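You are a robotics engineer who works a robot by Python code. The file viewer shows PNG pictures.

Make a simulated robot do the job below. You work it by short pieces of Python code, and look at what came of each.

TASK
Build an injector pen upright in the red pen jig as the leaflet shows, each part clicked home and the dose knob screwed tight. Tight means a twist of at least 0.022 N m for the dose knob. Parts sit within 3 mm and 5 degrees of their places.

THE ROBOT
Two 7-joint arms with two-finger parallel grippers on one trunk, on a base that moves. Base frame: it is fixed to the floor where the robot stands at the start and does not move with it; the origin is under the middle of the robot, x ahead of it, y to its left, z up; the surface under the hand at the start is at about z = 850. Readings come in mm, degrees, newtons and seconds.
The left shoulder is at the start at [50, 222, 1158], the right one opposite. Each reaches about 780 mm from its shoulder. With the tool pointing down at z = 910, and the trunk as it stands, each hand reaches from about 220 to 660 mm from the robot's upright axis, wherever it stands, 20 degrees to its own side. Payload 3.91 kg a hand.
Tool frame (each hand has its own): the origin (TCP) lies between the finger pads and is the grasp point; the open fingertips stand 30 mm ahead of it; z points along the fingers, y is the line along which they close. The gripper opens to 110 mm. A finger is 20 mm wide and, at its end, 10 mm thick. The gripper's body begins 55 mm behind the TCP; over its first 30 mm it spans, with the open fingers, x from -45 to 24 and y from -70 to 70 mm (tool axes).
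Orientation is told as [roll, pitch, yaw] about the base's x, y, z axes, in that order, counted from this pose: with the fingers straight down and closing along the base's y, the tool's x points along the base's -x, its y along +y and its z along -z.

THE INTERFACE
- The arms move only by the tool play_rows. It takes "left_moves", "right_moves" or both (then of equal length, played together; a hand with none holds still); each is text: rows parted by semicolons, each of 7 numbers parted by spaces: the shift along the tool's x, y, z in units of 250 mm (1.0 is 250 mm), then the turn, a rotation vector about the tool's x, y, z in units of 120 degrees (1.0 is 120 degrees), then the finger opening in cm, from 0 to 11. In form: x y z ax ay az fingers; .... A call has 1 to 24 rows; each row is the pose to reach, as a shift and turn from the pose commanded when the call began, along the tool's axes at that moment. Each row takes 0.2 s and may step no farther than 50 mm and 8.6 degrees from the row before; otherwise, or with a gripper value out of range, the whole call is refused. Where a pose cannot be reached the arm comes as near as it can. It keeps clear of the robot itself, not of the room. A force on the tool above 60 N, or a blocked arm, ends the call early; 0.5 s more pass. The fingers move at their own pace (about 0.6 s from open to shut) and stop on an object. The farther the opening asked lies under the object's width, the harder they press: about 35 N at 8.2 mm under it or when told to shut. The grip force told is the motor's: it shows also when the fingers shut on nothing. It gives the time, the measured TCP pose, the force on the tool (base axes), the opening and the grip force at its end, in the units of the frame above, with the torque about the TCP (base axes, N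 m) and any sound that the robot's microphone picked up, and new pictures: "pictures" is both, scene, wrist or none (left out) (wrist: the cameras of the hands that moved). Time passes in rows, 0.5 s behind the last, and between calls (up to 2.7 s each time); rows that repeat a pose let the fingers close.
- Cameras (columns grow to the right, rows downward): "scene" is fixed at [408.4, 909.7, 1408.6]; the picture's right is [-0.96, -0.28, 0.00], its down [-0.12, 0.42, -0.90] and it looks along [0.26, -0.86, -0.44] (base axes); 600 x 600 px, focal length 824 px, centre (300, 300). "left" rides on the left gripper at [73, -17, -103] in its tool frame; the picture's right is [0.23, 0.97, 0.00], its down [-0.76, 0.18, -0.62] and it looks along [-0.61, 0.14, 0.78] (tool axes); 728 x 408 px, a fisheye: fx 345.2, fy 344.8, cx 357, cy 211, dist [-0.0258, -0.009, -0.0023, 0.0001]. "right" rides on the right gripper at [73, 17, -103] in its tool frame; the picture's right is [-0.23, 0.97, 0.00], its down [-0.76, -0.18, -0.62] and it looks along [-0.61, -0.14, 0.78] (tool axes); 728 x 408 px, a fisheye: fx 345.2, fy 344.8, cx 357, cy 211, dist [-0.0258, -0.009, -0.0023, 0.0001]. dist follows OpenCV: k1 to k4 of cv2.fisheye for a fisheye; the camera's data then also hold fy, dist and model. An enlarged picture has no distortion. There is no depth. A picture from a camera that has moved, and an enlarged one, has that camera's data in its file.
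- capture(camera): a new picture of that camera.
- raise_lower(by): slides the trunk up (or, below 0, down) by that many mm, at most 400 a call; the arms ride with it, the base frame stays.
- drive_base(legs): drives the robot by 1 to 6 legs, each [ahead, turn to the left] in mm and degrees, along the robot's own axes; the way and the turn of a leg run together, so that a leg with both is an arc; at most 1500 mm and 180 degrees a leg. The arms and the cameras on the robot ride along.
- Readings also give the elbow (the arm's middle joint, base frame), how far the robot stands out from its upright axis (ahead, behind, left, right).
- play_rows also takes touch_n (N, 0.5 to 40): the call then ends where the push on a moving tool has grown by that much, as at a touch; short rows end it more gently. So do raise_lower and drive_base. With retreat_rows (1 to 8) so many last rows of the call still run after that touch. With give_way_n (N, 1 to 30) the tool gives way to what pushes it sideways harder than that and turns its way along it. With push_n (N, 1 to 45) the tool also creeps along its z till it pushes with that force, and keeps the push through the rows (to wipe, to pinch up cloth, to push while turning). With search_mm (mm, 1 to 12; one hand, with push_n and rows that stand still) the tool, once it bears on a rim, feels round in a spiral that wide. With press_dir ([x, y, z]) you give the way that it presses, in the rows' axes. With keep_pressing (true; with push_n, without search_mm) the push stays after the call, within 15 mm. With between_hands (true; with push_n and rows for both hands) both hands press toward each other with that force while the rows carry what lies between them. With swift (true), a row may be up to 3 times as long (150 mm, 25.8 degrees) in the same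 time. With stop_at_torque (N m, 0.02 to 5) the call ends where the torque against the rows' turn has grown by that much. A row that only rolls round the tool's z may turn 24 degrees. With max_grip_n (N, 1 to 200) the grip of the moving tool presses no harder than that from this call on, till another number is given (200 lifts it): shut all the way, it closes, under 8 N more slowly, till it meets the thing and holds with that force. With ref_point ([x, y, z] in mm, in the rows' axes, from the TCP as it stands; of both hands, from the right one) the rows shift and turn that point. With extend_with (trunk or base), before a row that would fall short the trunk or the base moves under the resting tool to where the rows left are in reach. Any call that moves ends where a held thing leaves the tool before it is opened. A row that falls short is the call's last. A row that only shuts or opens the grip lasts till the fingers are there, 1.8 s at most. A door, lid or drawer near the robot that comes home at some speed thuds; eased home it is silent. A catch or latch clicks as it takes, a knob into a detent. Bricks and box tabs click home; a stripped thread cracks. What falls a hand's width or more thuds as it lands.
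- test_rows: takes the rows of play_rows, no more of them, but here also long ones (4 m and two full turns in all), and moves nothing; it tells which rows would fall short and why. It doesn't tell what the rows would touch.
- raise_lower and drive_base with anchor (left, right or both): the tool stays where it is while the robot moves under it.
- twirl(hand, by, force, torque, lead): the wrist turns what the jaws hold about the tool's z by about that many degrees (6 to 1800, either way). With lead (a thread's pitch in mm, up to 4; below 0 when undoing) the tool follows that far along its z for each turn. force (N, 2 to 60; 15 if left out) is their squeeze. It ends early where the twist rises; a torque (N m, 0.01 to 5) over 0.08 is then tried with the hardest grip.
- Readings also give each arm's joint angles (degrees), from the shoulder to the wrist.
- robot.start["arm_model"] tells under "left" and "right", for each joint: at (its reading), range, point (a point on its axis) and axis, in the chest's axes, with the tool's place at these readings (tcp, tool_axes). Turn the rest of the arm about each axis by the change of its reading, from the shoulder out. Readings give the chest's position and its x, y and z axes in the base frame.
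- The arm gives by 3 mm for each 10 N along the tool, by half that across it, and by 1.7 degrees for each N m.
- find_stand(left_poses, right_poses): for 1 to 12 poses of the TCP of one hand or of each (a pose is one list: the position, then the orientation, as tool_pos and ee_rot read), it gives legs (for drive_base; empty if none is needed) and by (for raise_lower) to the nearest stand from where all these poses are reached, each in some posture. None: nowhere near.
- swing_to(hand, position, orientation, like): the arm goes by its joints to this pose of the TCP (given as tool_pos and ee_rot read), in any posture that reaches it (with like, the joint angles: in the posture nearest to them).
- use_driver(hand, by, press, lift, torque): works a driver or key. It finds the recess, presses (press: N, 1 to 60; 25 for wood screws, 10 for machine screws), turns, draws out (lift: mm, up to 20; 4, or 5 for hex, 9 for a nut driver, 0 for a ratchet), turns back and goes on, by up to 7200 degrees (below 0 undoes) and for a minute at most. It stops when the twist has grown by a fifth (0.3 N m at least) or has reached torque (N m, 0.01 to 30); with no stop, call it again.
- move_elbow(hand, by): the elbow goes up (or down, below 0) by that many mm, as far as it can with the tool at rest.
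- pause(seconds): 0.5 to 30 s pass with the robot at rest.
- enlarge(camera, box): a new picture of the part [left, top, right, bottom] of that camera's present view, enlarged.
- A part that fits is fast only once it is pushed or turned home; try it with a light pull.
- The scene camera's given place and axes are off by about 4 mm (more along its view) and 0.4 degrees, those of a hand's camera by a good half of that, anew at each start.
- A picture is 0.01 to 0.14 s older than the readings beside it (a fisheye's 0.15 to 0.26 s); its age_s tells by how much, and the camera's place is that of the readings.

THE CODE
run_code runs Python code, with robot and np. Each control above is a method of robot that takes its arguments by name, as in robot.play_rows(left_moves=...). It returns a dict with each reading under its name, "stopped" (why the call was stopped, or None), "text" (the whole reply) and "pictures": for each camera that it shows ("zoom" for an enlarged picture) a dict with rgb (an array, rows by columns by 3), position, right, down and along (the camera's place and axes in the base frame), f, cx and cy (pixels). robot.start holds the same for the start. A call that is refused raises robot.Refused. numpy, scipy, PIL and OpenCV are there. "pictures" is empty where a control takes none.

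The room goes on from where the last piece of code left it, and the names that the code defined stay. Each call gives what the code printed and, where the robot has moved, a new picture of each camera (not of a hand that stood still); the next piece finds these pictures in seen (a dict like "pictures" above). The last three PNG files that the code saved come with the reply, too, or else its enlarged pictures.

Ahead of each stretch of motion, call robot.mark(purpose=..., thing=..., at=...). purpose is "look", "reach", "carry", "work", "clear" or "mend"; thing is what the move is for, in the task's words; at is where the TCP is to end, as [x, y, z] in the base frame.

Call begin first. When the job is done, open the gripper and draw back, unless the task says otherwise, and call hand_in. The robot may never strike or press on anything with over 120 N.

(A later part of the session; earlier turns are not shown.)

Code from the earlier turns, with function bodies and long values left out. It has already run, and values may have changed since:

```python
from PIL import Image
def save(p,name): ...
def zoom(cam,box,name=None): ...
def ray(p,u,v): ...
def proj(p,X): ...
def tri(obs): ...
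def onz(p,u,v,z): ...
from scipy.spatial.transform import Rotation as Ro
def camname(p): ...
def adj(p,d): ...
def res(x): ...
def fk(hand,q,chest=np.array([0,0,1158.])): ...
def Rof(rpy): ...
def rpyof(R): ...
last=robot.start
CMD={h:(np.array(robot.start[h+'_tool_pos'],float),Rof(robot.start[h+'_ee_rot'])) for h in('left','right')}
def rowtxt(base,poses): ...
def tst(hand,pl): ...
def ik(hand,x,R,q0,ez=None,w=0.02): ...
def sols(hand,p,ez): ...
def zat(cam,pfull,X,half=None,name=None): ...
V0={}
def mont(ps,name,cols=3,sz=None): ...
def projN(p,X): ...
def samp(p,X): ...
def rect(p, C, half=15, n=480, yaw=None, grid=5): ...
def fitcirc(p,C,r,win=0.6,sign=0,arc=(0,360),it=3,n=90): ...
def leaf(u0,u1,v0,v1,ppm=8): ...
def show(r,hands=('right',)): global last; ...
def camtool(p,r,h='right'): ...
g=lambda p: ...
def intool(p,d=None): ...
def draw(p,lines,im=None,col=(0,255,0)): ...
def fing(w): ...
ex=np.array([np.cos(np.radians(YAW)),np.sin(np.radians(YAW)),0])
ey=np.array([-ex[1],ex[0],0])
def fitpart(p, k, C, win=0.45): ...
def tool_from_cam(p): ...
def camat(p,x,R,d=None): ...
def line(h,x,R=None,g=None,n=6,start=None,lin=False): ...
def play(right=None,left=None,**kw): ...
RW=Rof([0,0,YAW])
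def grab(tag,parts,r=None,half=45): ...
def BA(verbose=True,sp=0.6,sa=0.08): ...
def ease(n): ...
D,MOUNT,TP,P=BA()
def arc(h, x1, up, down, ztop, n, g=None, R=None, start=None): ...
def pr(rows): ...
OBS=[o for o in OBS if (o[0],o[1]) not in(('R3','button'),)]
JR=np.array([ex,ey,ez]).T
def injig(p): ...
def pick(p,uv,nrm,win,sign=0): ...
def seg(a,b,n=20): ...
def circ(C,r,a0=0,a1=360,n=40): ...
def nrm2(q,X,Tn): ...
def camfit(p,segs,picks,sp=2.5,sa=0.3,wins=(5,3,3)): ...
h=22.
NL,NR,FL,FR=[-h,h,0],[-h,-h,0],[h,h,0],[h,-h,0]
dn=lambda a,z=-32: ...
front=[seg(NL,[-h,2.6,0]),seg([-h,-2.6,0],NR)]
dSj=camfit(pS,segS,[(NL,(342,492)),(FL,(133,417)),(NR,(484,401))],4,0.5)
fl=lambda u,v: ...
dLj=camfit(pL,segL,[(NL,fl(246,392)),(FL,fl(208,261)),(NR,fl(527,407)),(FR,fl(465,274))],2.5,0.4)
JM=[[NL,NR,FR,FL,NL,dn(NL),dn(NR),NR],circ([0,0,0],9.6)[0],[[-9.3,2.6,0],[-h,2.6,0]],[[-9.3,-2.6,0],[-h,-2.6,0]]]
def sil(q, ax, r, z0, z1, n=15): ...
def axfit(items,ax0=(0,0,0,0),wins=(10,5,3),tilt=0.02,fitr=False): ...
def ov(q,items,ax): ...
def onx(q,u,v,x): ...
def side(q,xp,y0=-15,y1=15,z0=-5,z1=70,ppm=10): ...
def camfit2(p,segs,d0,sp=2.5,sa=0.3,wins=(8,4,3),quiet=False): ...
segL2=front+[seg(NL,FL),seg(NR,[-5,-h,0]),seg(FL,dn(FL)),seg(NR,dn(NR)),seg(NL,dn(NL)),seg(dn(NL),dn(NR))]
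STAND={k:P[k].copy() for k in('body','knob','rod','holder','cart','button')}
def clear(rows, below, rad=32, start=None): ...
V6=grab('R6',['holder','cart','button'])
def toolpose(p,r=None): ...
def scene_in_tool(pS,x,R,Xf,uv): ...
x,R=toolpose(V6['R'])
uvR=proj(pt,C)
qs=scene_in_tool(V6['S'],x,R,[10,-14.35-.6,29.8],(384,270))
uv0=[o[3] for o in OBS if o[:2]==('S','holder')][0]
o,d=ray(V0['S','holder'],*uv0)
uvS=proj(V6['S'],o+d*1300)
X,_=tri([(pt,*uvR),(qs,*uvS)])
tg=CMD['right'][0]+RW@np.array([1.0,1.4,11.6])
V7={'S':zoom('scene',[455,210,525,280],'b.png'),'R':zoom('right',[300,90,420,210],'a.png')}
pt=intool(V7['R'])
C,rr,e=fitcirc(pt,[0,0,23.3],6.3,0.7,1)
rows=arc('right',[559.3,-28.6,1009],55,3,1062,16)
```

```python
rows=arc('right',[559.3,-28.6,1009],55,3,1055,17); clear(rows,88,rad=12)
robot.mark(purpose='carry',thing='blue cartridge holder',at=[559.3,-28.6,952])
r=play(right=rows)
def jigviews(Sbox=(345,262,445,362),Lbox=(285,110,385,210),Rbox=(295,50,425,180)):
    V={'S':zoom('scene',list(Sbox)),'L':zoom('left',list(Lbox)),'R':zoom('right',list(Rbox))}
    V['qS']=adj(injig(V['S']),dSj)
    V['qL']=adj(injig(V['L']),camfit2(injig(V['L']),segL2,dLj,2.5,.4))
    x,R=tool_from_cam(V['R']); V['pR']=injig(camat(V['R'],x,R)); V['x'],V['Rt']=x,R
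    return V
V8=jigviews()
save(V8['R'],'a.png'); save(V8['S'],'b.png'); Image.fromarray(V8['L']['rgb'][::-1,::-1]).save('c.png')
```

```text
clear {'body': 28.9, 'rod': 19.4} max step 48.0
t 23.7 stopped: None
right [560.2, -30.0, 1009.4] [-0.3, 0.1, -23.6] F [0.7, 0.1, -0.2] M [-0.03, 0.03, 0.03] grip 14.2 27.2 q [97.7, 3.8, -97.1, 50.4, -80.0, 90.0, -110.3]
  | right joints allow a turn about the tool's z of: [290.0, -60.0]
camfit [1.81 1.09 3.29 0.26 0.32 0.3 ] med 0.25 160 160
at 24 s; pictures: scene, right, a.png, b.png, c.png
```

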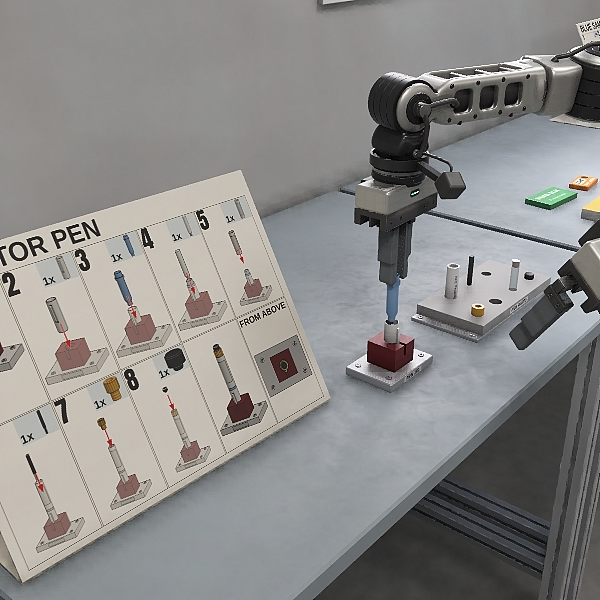

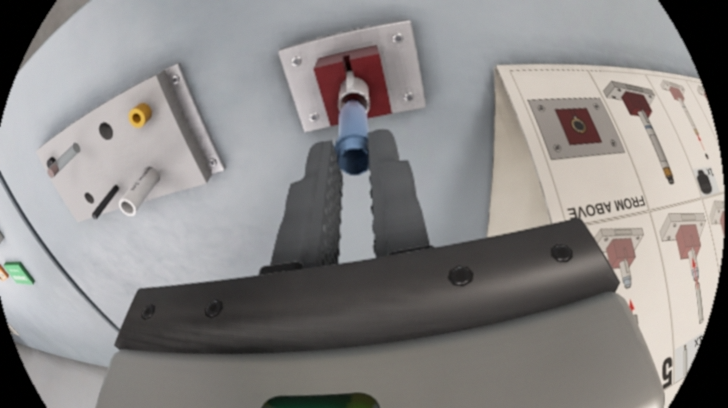

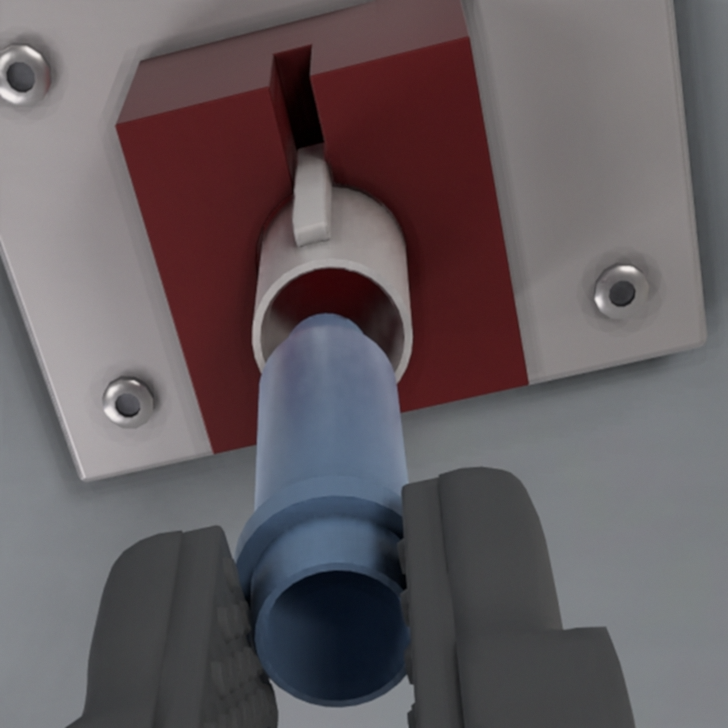

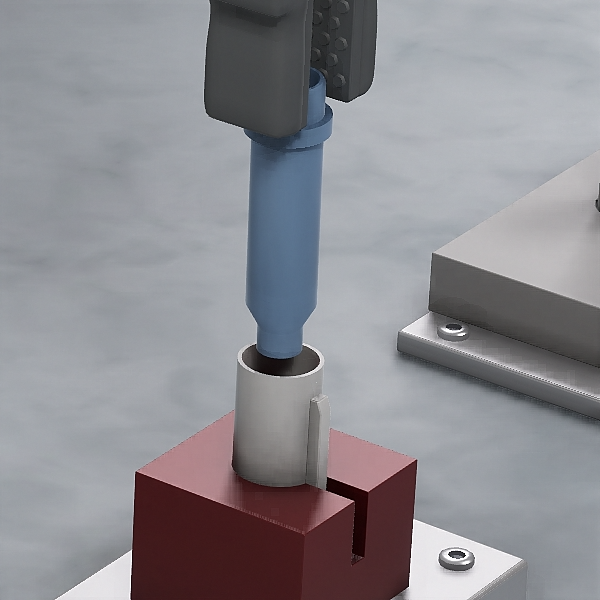

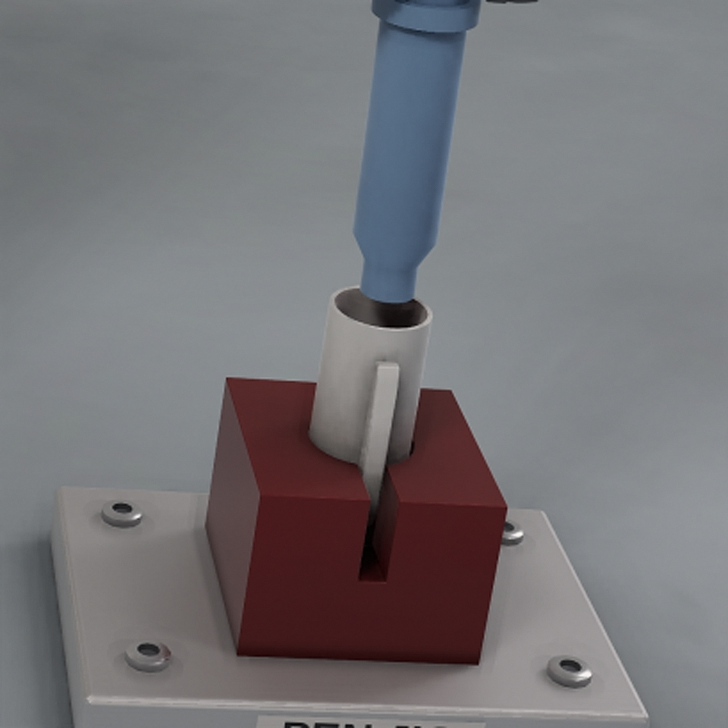

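```python
dRj=camfit(V8['pR'],front+[seg(NL,FL),seg(NR,FR),seg(FL,[h,12,0]),seg(dn(NL),dn(NR)),seg(NL,dn(NL)),seg(NR,dn(NR))],[(NL,(468,37)),(NR,(117,125)),(FL,(529,384)),(FR,(214,454))],1.5,0.2); V8['qR']=adj(V8['pR'],dRj)
qS,qL,qR=V8['qS'],V8['qL'],V8['qR']
print('cap'); axc=axfit([(qS,9.2,3,24),(qL,9.2,3,24),(qR,9.2,3,24)][1:],(0.3,0.3,0,0),wins=(6,4,3),fitr=True)
for q in(qS,qL,qR): print(fitcirc(q,[0.3,0.3,26],9.25,0.7,0,arc=(100,260)))
print('holder'); axh=axfit([(qS,7.6,45,76),(qL,7.6,45,76),(qR,7.6,47,72)],(0,0,0,0),fitr=True)
print('at 45',axh[:2]+45*axh[2:4],'at 80',axh[:2]+80*axh[2:4])
mont([draw(q,np.split(sil(q,axh,7.6+axh[4],42,80)[0],2)+[circ([0.3,0.3,26],9.25)[0]],draw(q,JM),(255,255,0)) for q in(qR,qS,qL)],'a.png',3,600)
```

```text
camfit [ 0.38  0.63  1.47  0.06  0.32 -0.03] med 0.23 146 160
cap
axis xy [-1.39  0.59] tilt deg [0.23 0.27] dr -0.07 res [0.83, 0.05] [30, 30]
(array([ 0.30935382,  0.05204169, 26.        ]), np.float64(8.355895042733879), np.float64(0.046969613526280575))
(array([ 0.77169675, -0.03793821, 26.        ]), np.float64(8.371957541639427), np.float64(0.04916427621339361))
(array([ 0.85061706,  0.44056992, 26.        ]), np.float64(9.732186783553804), np.float64(0.054462906092874255))
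holder
axis xy [ 0.75 -0.69] tilt deg [0.58 0.72] dr -0.11 res [0.24, 0.3, 1.21] [30, 30, 30]
at 45 [ 1.2067061  -0.13049334] at 80 [1.55829798 0.30790635]
at 24 s; pictures: a.png
```

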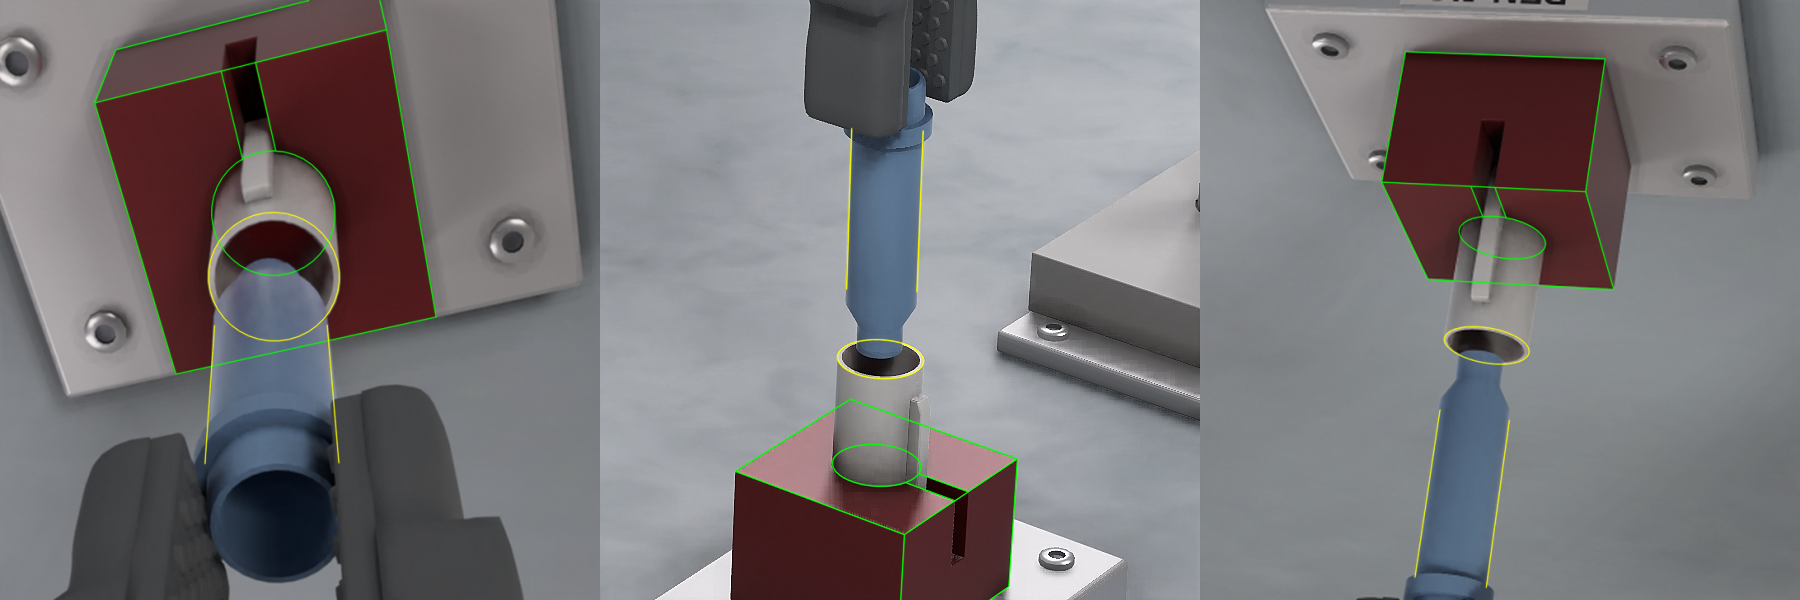

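```python
x0=CMD['right'][0].copy(); AX=x0-1.2*ex; print(AX)
rows=[(np.r_[AX[:2],z],RW,7.5) for z in list(np.arange(1005,958,-5.))+list(np.arange(956,943,-2.))]
robot.mark(purpose='work',thing='blue cartridge holder',at=[float(AX[0]),float(AX[1]),952])
r=play(right=rows,touch_n=20)
if r['stopped']: CMD['right']=(np.r_[AX[:2],r['right_tool_pos'][2]],RW)
V9=jigviews()
save(V9['R'],'a.png'); save(V9['S'],'b.png'); Image.fromarray(V9['L']['rgb'][::-1,::-1]).save('c.png')
```

```text
[ 558.19952791  -28.12150112 1009.        ]
t 27.3 stopped: None
right [559.1, -27.4, 954.8] [0.0, -0.2, -23.7] F [-2.1, -1.8, 16.7] M [-0.05, 0.07, 0.01] grip 14.2 26.7 q [92.3, 3.9, -99.0, 51.2, -82.8, 84.6, -109.6]
  | right joints allow a turn about the tool's z of: [280.0, -60.0]
  | heard: snap
camfit [4.3  1.38 3.28 0.32 0.36 0.38] med 0.24 160 160
at 27 s; pictures: scene, right, a.png, b.png, c.png
```

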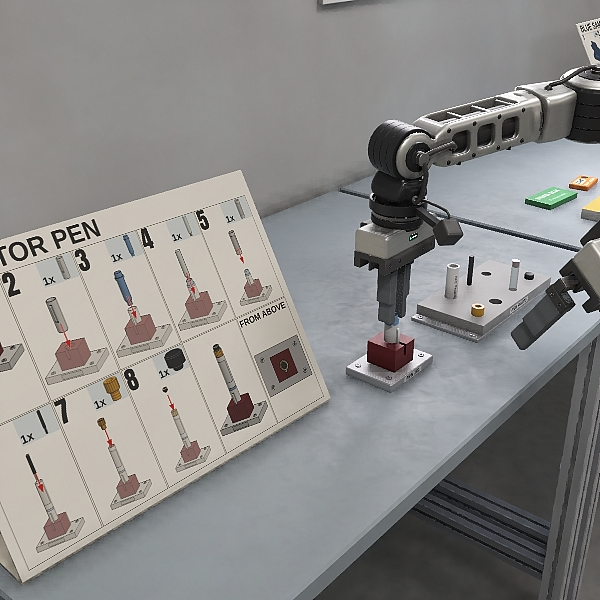

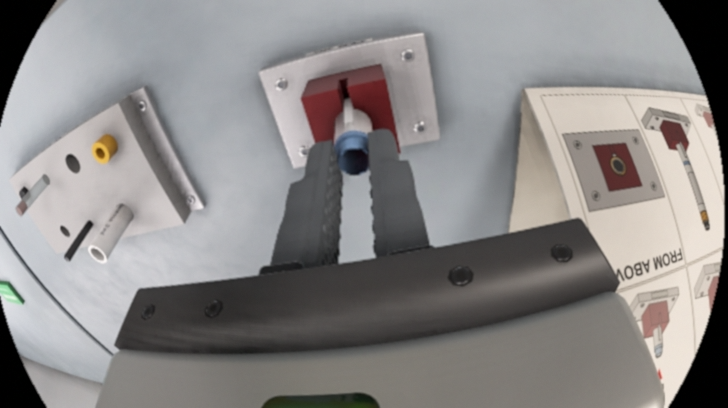

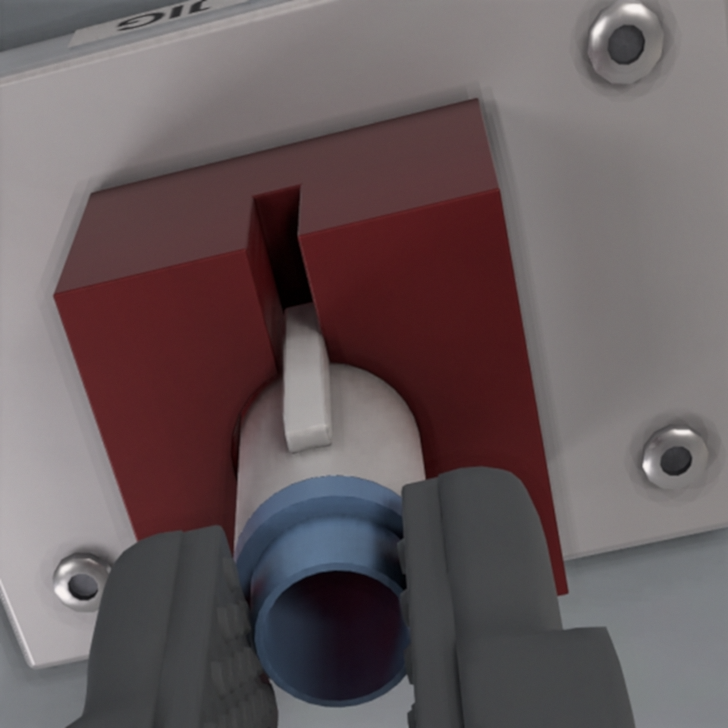

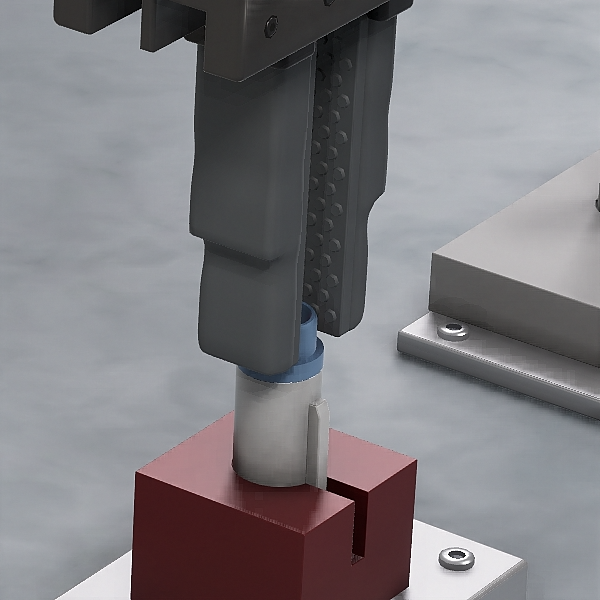

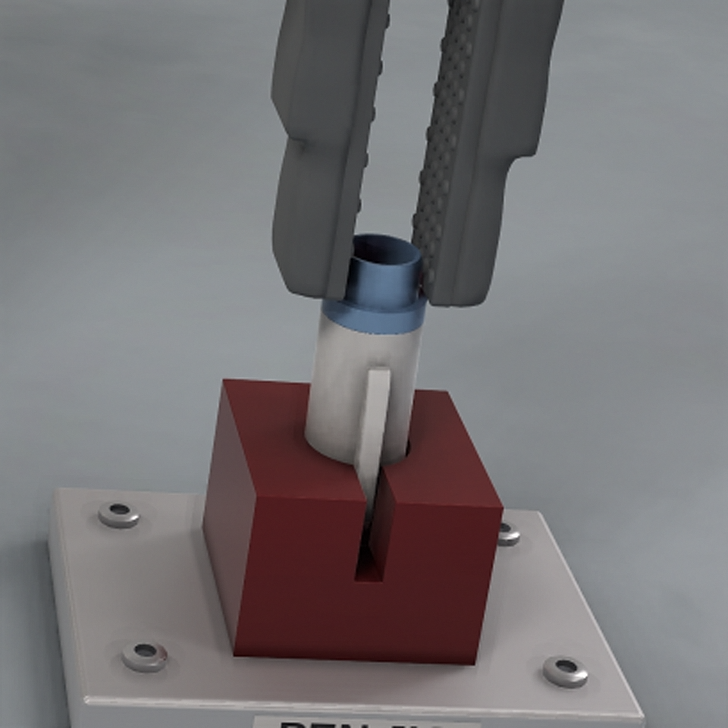

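```python
x0=np.r_[AX[:2],954.5]
robot.mark(purpose='clear',thing='blue cartridge holder',at=[float(a) for a in x0])
r=play(right=[(np.r_[AX[:2],952.],RW,7.5),(x0,RW,7.5),(x0,RW,26)])
rows=arc('right',[P['cart'][0]-0.5,P['cart'][1]+1.0,955],14,6,990,14,g=24); clear(rows,30)
robot.mark(purpose='reach',thing='glass cartridge',at=[416.4,-280.2,943])
r=play(right=rows)
V10={'S':zoom('scene',[480,225,550,295],'b.png'),'R':zoom('right',[300,90,420,210],'a.png')}
V10['J']=zoom('scene',[360,295,425,360],'c.png')
```

```text
t 28.3 stopped: None
right [559.4, -27.4, 955.1] [-0.2, -0.2, -23.6] F [-0.3, -0.5, -0.1] M [-0.02, -0.02, -0.02] grip 26.1 0.1 q [92.5, 4.0, -99.0, 51.4, -82.6, 84.9, -109.6]
  | right joints allow a turn about the tool's z of: [280.0, -60.0]
clear {'knob': 66.2, 'cart': 5.9} max step 42.6
t 31.3 stopped: None
right [417.4, -279.6, 957.4] [-0.2, 0.0, -23.5] F [0.7, -0.1, 0.6] M [0.0, 0.02, -0.03] grip 24.1 0.0 q [100.8, 61.5, -105.2, 109.4, -87.2, 83.1, -109.4]
  | right joints allow a turn about the tool's z of: [280.0, -60.0]
at 31 s; pictures: scene, right, b.png, a.png, c.png
```

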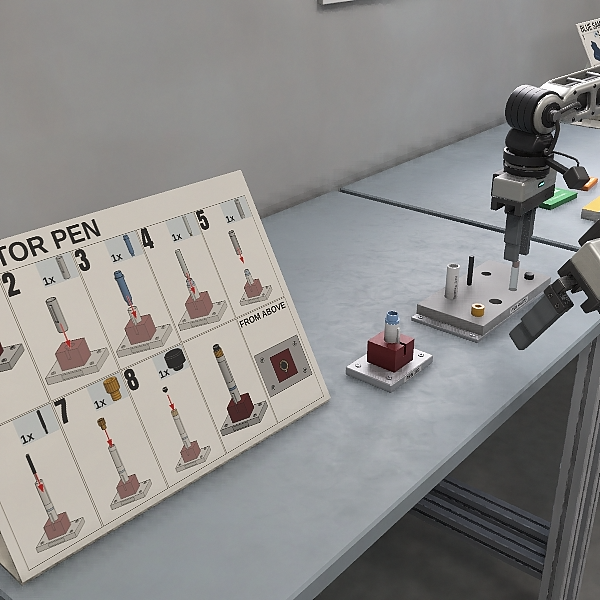

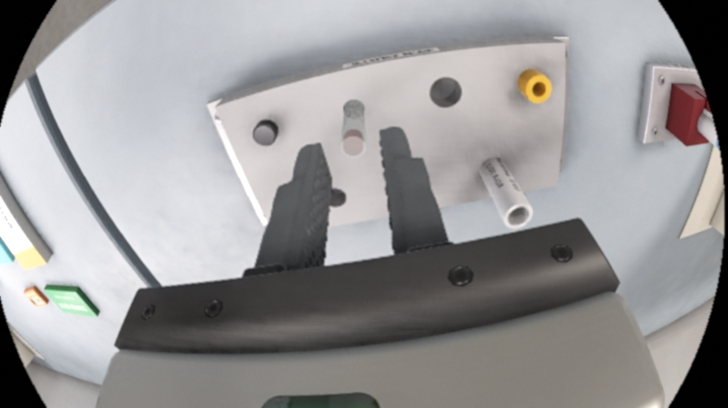

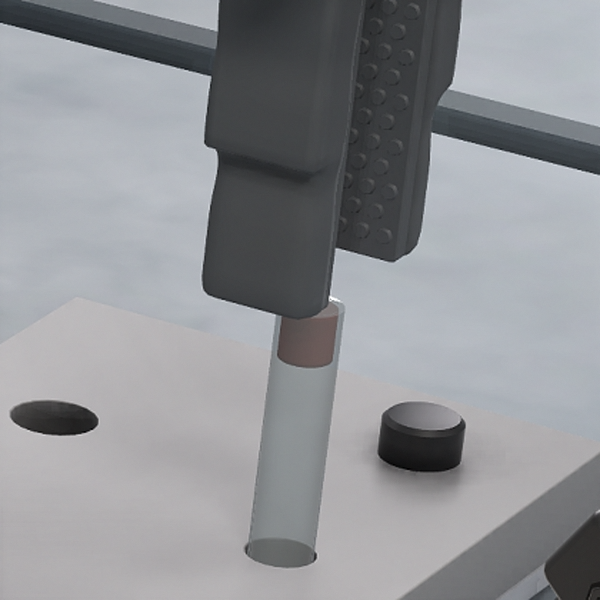

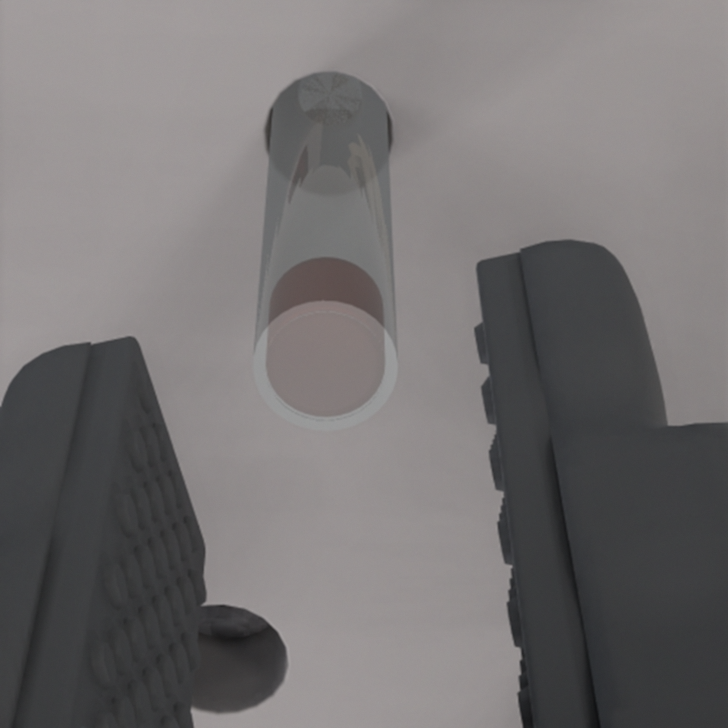

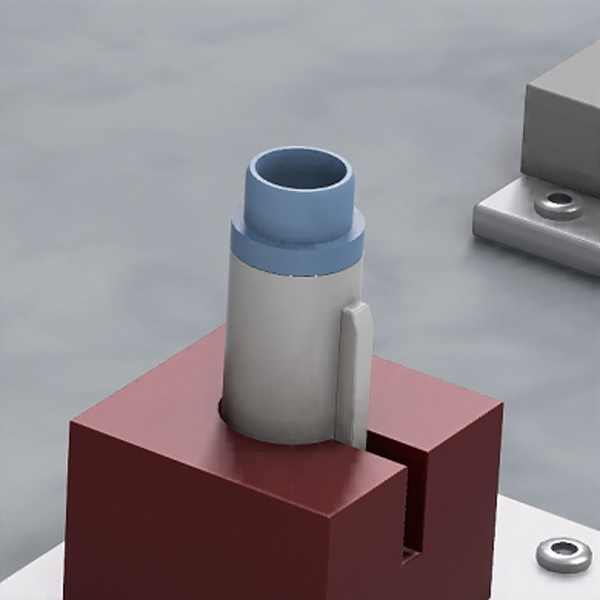

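```python
def locate(V,k,corner,w,r,z,win=0.5,sg=0,C0_=None,arc_=(0,360)):
    x,R=toolpose(V['R']); pt=intool(V['R'])
    C,rr,e=fitcirc(pt,C0_,r,win,sg,arc=arc_); print('ray fit',C.round(2),round(rr,3),round(e,3),'-> z by size',round((z+103)*r/rr-103,1))
    qs=scene_in_tool(V['S'],x,R,[10,-w/2-.6,29.8],corner)
    uv0=[o[3] for o in OBS if o[:2]==('S',k)][0]; o,d=ray(V0['S',k],*uv0); uvS=proj(V['S'],o+d*1300)
    X,e=tri([(pt,*proj(pt,C)),(qs,*uvS)]); print('tri',X.round(2),e,' by map',(R.T@(P[k]-x)).round(2))
    mont([draw(q,fing(w+1.2)+[circ(X,r)[0]]) for q in(pt,qs)],'a.png',2,600)
    return X
pt=intool(V10['R']); c=onz(pt,326,359,38); print(c)
X=locate(V10,'cart',(394,262),24.1,5.8,38,0.3,1*0,c,(90,270))
```

```text
[ 0.61792463 -0.52887183 38.        ]
ray fit [ 0.58 -0.36 38.  ] 5.439 0.106 -> z by size 47.4
shift [ 0.08 -0.54 -1.14]
tri [ 1.31 -0.13 36.37] [0.1, 0.1]  by map [ 0.21 -1.77 38.29]
at 31 s; pictures: a.png
```

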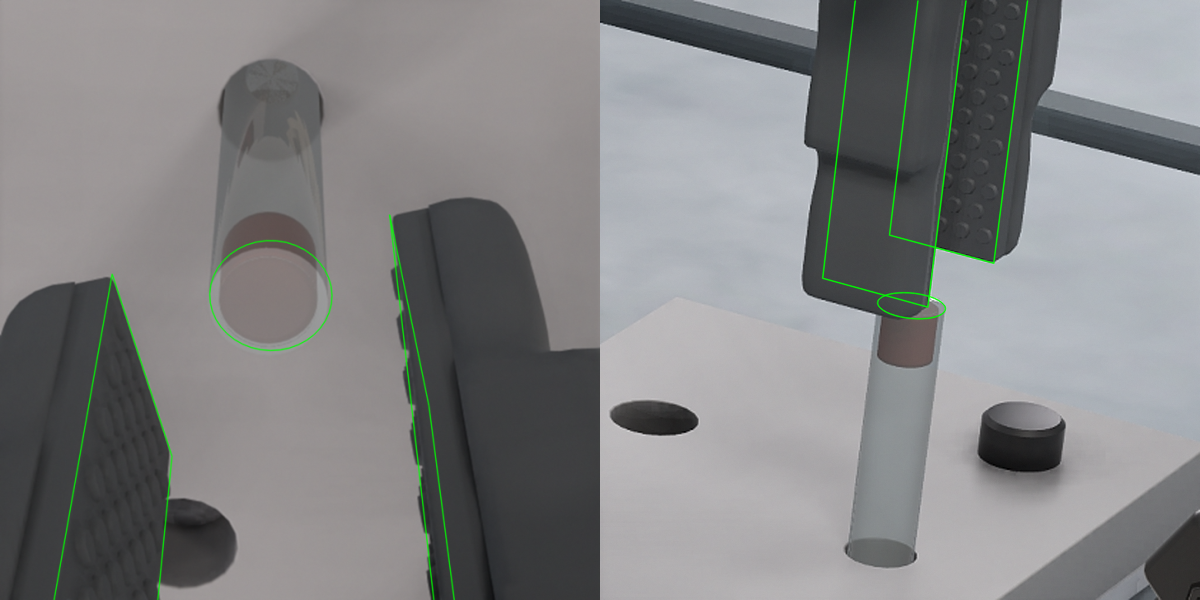

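```python
tg=CMD['right'][0]+RW@np.array([1.0,-0.35,13.2]); print(tg)
rows=line('right',tg,RW,20,n=4); rows.append((tg,RW,8.0))
robot.mark(purpose='reach',thing='glass cartridge',at=[float(a) for a in tg])
r=play(right=rows)
V11={'S':zoom('scene',[480,225,550,295],'b.png'),'R':zoom('right',[300,90,420,210],'a.png')}
```

```text
[ 415.32117212 -280.08424741  941.8       ]
t 32.9 stopped: None
right [415.4, -280.3, 943.4] [0.1, 0.3, -23.4] F [-0.2, -0.2, 0.0] M [-0.03, 0.0, 0.01] grip 10.7 17.2 q [99.0, 61.7, -105.7, 109.3, -88.2, 81.3, -109.6]
  | right joints allow a turn about the tool's z of: [280.0, -60.0]
at 33 s; pictures: scene, right, b.png, a.png
```

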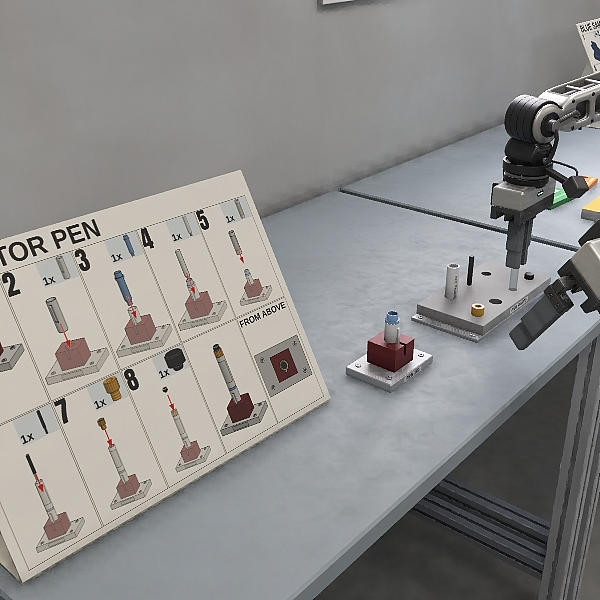

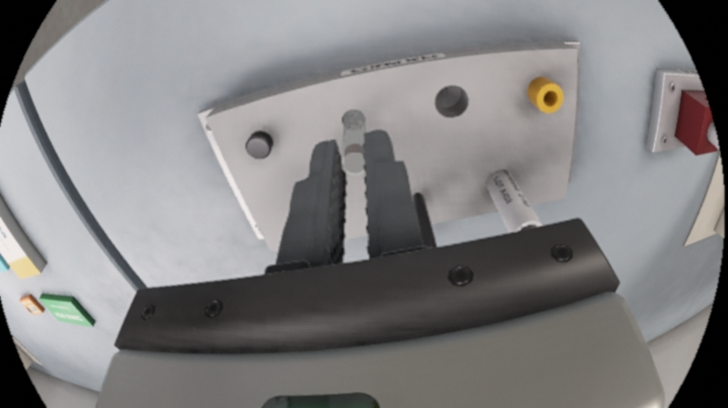

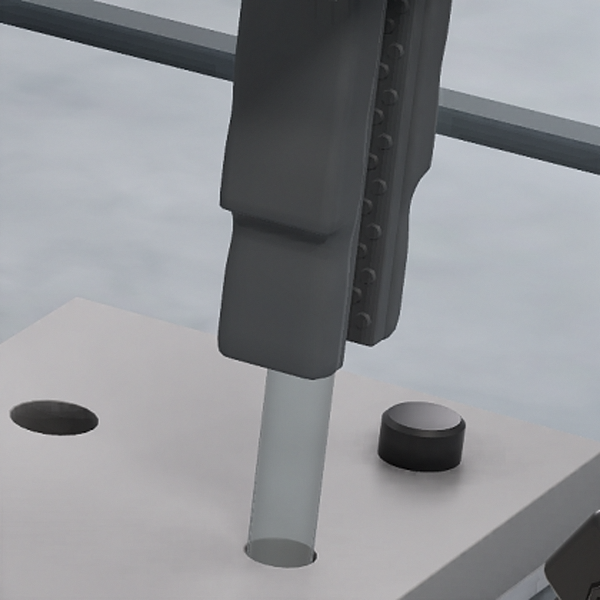

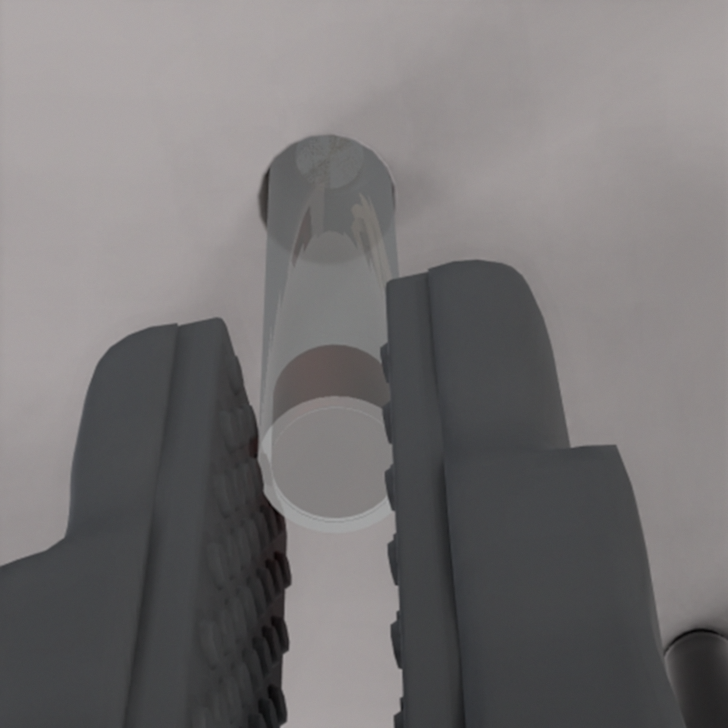

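```python
STAND.pop('cart')
rows=arc('right',[558.2,-28.3,1024],35,4,1058,16); clear(rows,88,rad=12)
robot.mark(purpose='carry',thing='glass cartridge',at=[558.2,-28.3,962])
r=play(right=rows)
V12=jigviews(Sbox=(345,255,445,355),Lbox=(280,115,390,225))
save(V12['R'],'a.png'); save(V12['S'],'b.png'); Image.fromarray(V12['L']['rgb'][::-1,::-1]).save('c.png')
```

```text
clear {'knob': 65.0} max step 45.4
t 36.6 stopped: None
right [558.4, -29.0, 1024.4] [0.1, 0.3, -23.4] F [-0.4, -0.3, -0.8] M [0.0, 0.01, -0.03] grip 10.7 17.4 q [99.7, 3.9, -98.0, 50.7, -77.7, 90.5, -110.4]
  | right joints allow a turn about the tool's z of: [290.0, -60.0]
camfit [2.32 1.33 3.75 0.19 0.32 0.36] med 0.23 160 160
at 37 s; pictures: scene, right, a.png, b.png, c.png
```

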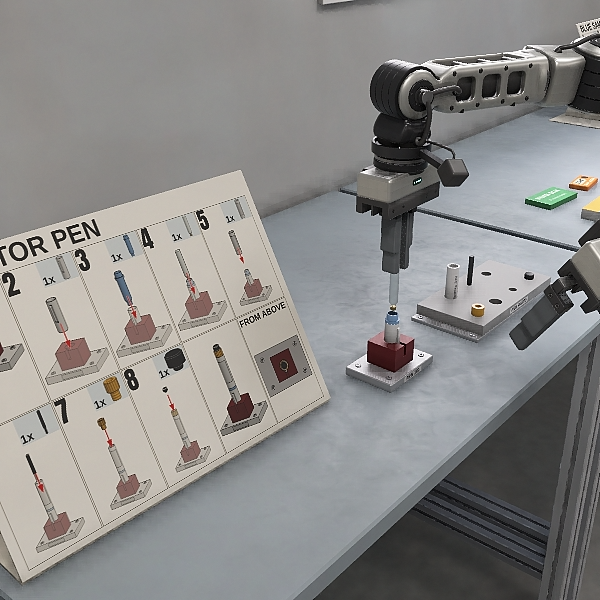

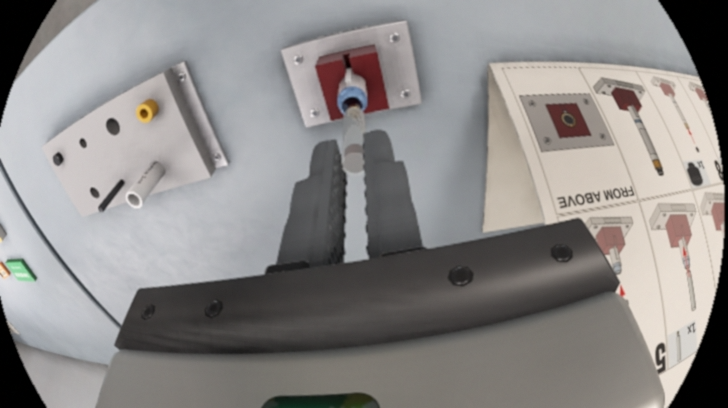

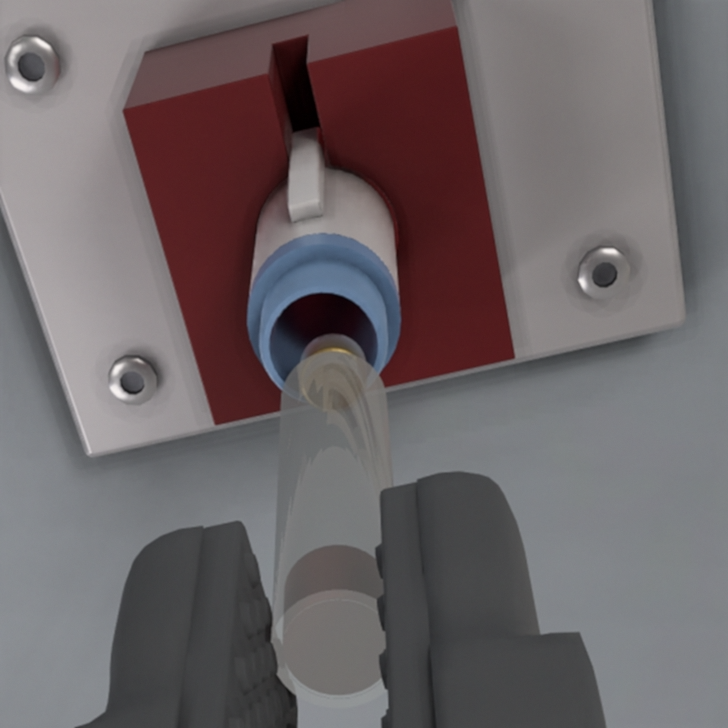

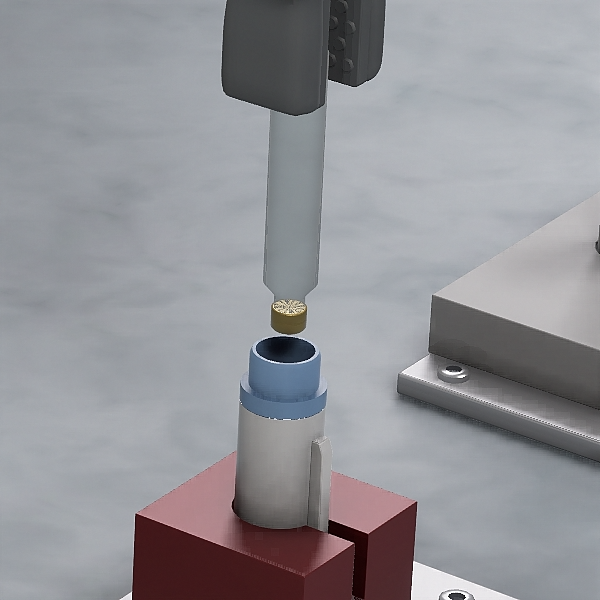

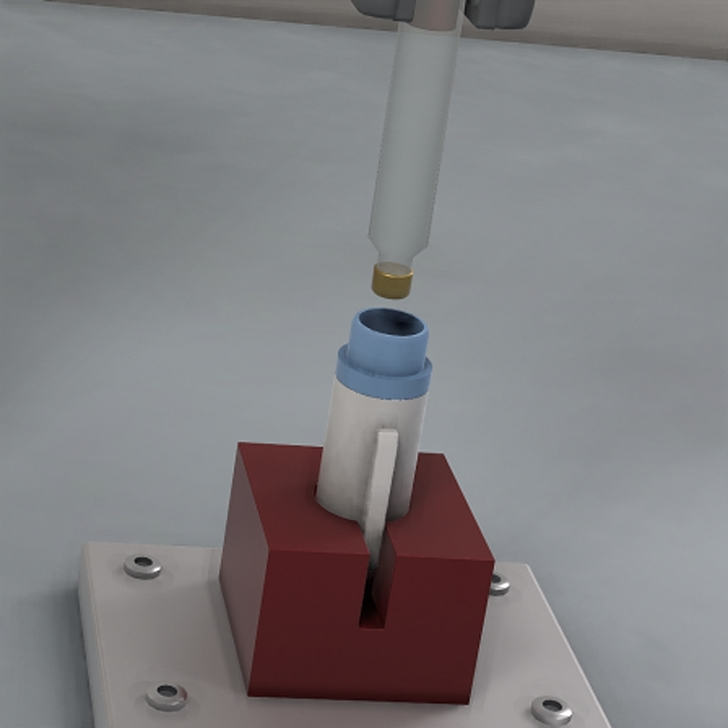

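```python
segR2=front+[seg(NL,FL),seg(NR,FR),seg(FL,[h,12,0]),seg(dn(NL),dn(NR)),seg(NL,dn(NL)),seg(NR,dn(NR))]
dRj=camfit(V12['pR'],segR2,[(NL,(458,27)),(NR,(123,110)),(FL,(515,358)),(FR,(216,425))],1.5,0.2); V12['qR']=adj(V12['pR'],dRj)
qS,qL,qR=V12['qS'],V12['qL'],V12['qR']
def rim(qs,z,r,C0_=(0,0),win=0.8,sg=1,arcs=None):
    ob=[]
    for i,q in enumerate(qs):
        C,rr,e=fitcirc(q,[C0_[0],C0_[1],z],r,win,sg,arc=arcs[i] if arcs else (0,360),it=4); print('  rim',C.round(2),round(rr,2),round(e,3)); ob.append((q,*proj(q,C)))
    X,e=tri(ob); print('rim centre',X.round(2),e); return X
Xh=rim([qS,qL,qR],38,6.33,(-0.5,-0.7),arcs=[(0,360),(0,360),(70,290)])
axh=axfit([(qS,5.8,57,92),(qL,5.8,57,92)],(-0.3,0.3,0,0),wins=(6,4,3),fitr=True)
print('at 55',axh[:2]+55*axh[2:4],'at 100',axh[:2]+100*axh[2:4], 'tip',tri([(qS,289,307),(qL,*fl(393,269))]))
mont([draw(q,np.split(sil(q,axh,5.8+axh[4],52,98)[0],2)+[circ(Xh,6.33)[0]],draw(q,JM),(255,255,0)) for q in(qR,qS,qL)],'a.png',3,600)
```

```text
camfit [ 1.18 -0.08  1.36 -0.02  0.26 -0.05] med 0.04 141 160
  rim [ 0.28 -0.65 38.  ] 6.37 0.047
  rim [ 0.92 -0.59 38.  ] 6.37 0.063
  rim [ 0.32 -0.16 38.  ] 6.37 0.007
rim centre [ 0.11 -0.23 38.3 ] [0.12, 0.1, 0.13]
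axis xy [-1.38  0.84] tilt deg [0.09 0.49] dr 0.01 res [0.02, 0.25] [30, 30]
at 55 [-1.28705417  1.31394638] at 100 [-1.21309318  1.69944071] tip (array([-1.36779765,  1.5212703 , 49.78678554]), [0.25, 0.25])
at 37 s; pictures: a.png
```

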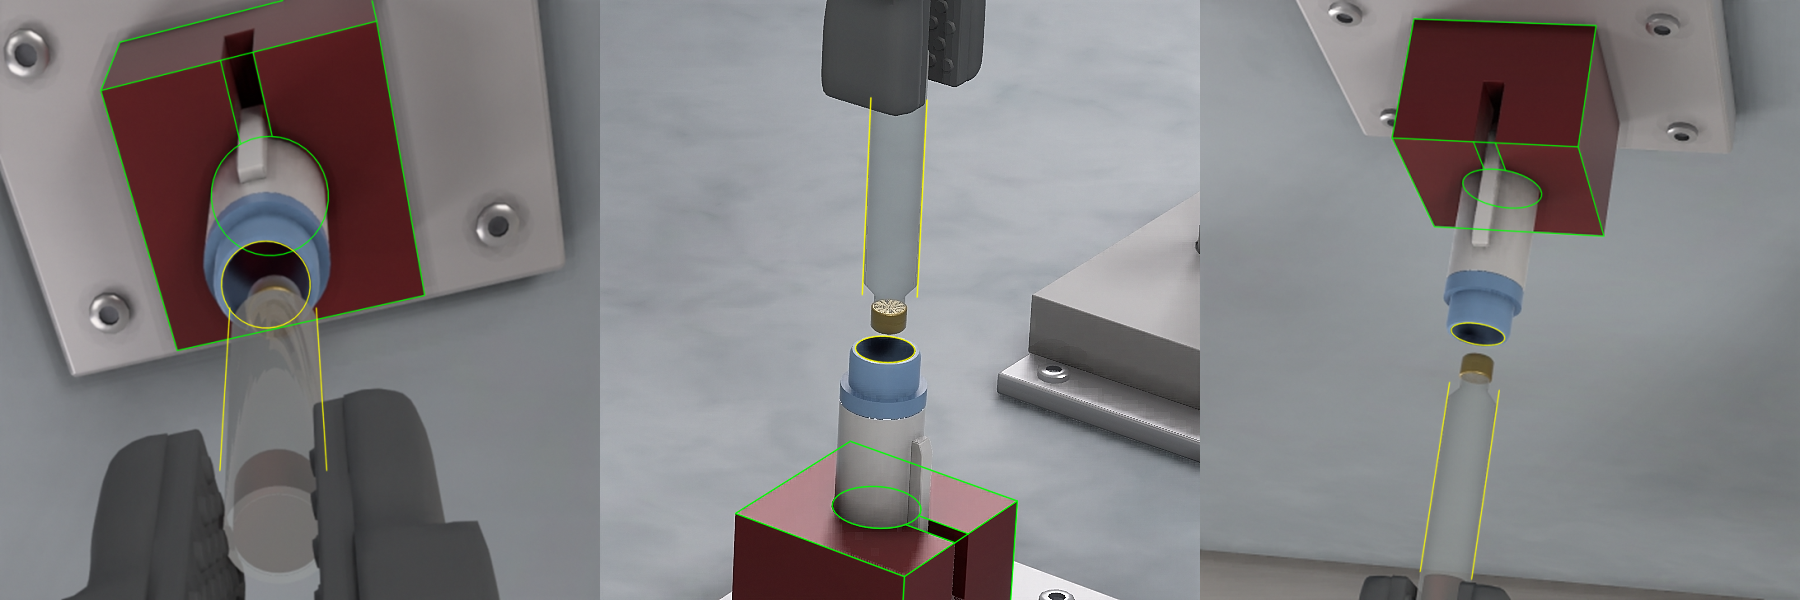

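```python
def tcpjig(V,d):
    Rt=Ro.from_rotvec(np.radians(d[3:])).as_matrix()@JR.T@V['Rt']; return adj(V['pR'],d)['position']-Rt@intool(V['R'])['position'],Rt
xt,Rt=tcpjig(V12,dRj); print(xt.round(2))
x0=CMD['right'][0].copy(); AX=x0+1.3*ex-1.5*ey; zend=x0[2]-(xt[2]-30-39.8); print(AX,zend)
zs=list(np.linspace(x0[2]-4,zend+3,12))+[zend+0.7,zend]
robot.mark(purpose='carry',thing='glass cartridge',at=[float(AX[0]),float(AX[1]),float(zend)])
r=play(right=[(np.r_[AX[:2],z],RW,8.0) for z in zs],touch_n=5)
if r['stopped']: CMD['right']=(np.r_[AX[:2],r['right_tool_pos'][2]],RW)
V13=jigviews()
save(V13['S'],'b.png'); Image.fromarray(V13['L']['rgb'][::-1,::-1]).save('c.png')
```

```text
[ -0.35   2.01 132.55]
[ 558.79405449  -30.1939639  1024.        ] 961.2481026111185
t 39.8 stopped: None
right [558.6, -30.6, 963.1] [0.1, 0.3, -23.4] F [-0.6, 0.1, 0.8] M [0.07, 0.06, 0.0] grip 10.7 17.8 q [93.8, 4.4, -100.2, 51.8, -80.6, 84.6, -109.9]
  | right joints allow a turn about the tool's z of: [280.0, -60.0]
camfit [2.36 0.8  4.09 0.26 0.35 0.4 ] med 0.24 160 160
at 40 s; pictures: scene, right, b.png, c.png
```

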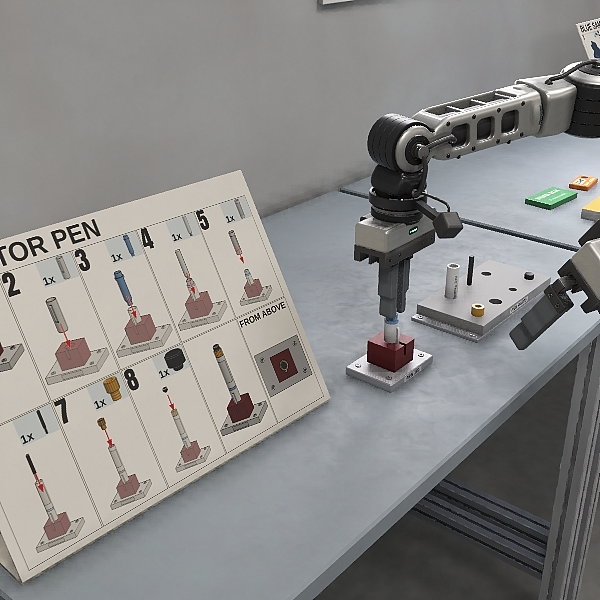

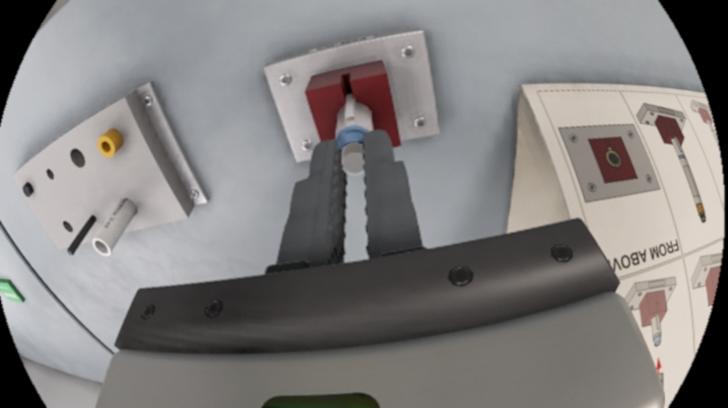

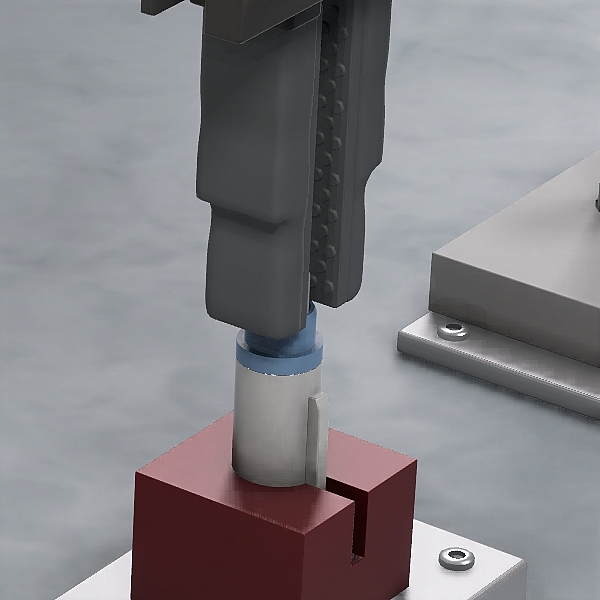

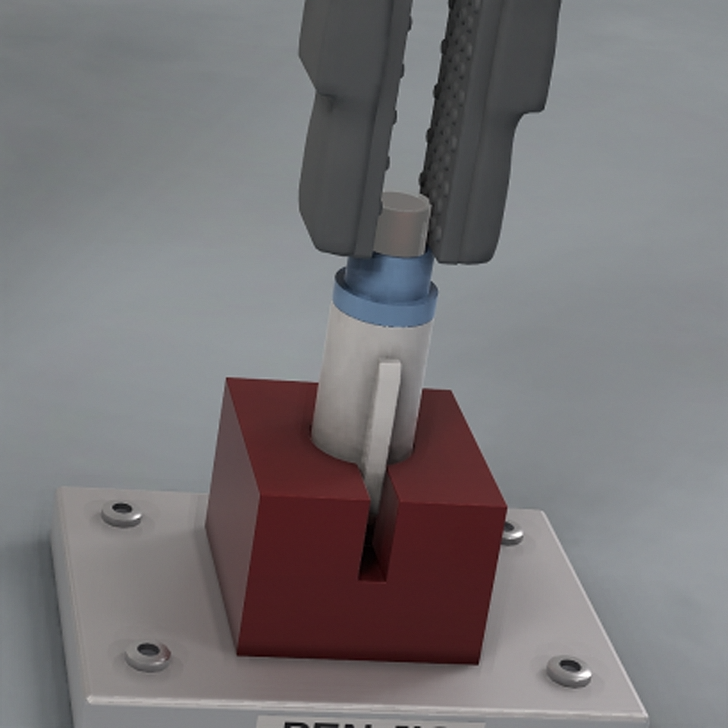

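```python
x0=CMD['right'][0].copy()
robot.mark(purpose='clear',thing='glass cartridge',at=[float(x0[0]),float(x0[1]),float(x0[2]+10)])
r=play(right=[(x0,RW,17)]+line('right',x0+[0,0,10],RW,17,n=3,start=(x0,RW,17)))
V14=jigviews(Sbox=(360,290,425,355),Lbox=(295,115,375,195))
save(V14['S'],'b.png'); Image.fromarray(V14['L']['rgb'][::-1,::-1]).save('c.png')
```

```text
t 40.9 stopped: None
right [557.4, -30.4, 972.3] [-0.2, 0.1, -23.4] F [0.3, 0.3, -0.1] M [0.01, 0.01, 0.05] grip 17.3 0.0 q [94.8, 4.3, -99.9, 51.9, -80.4, 85.7, -109.7]
  | right joints allow a turn about the tool's z of: [290.0, -60.0]
camfit [2.8  0.77 3.85 0.27 0.36 0.38] med 0.23 160 160
at 41 s; pictures: scene, right, b.png, c.png
```

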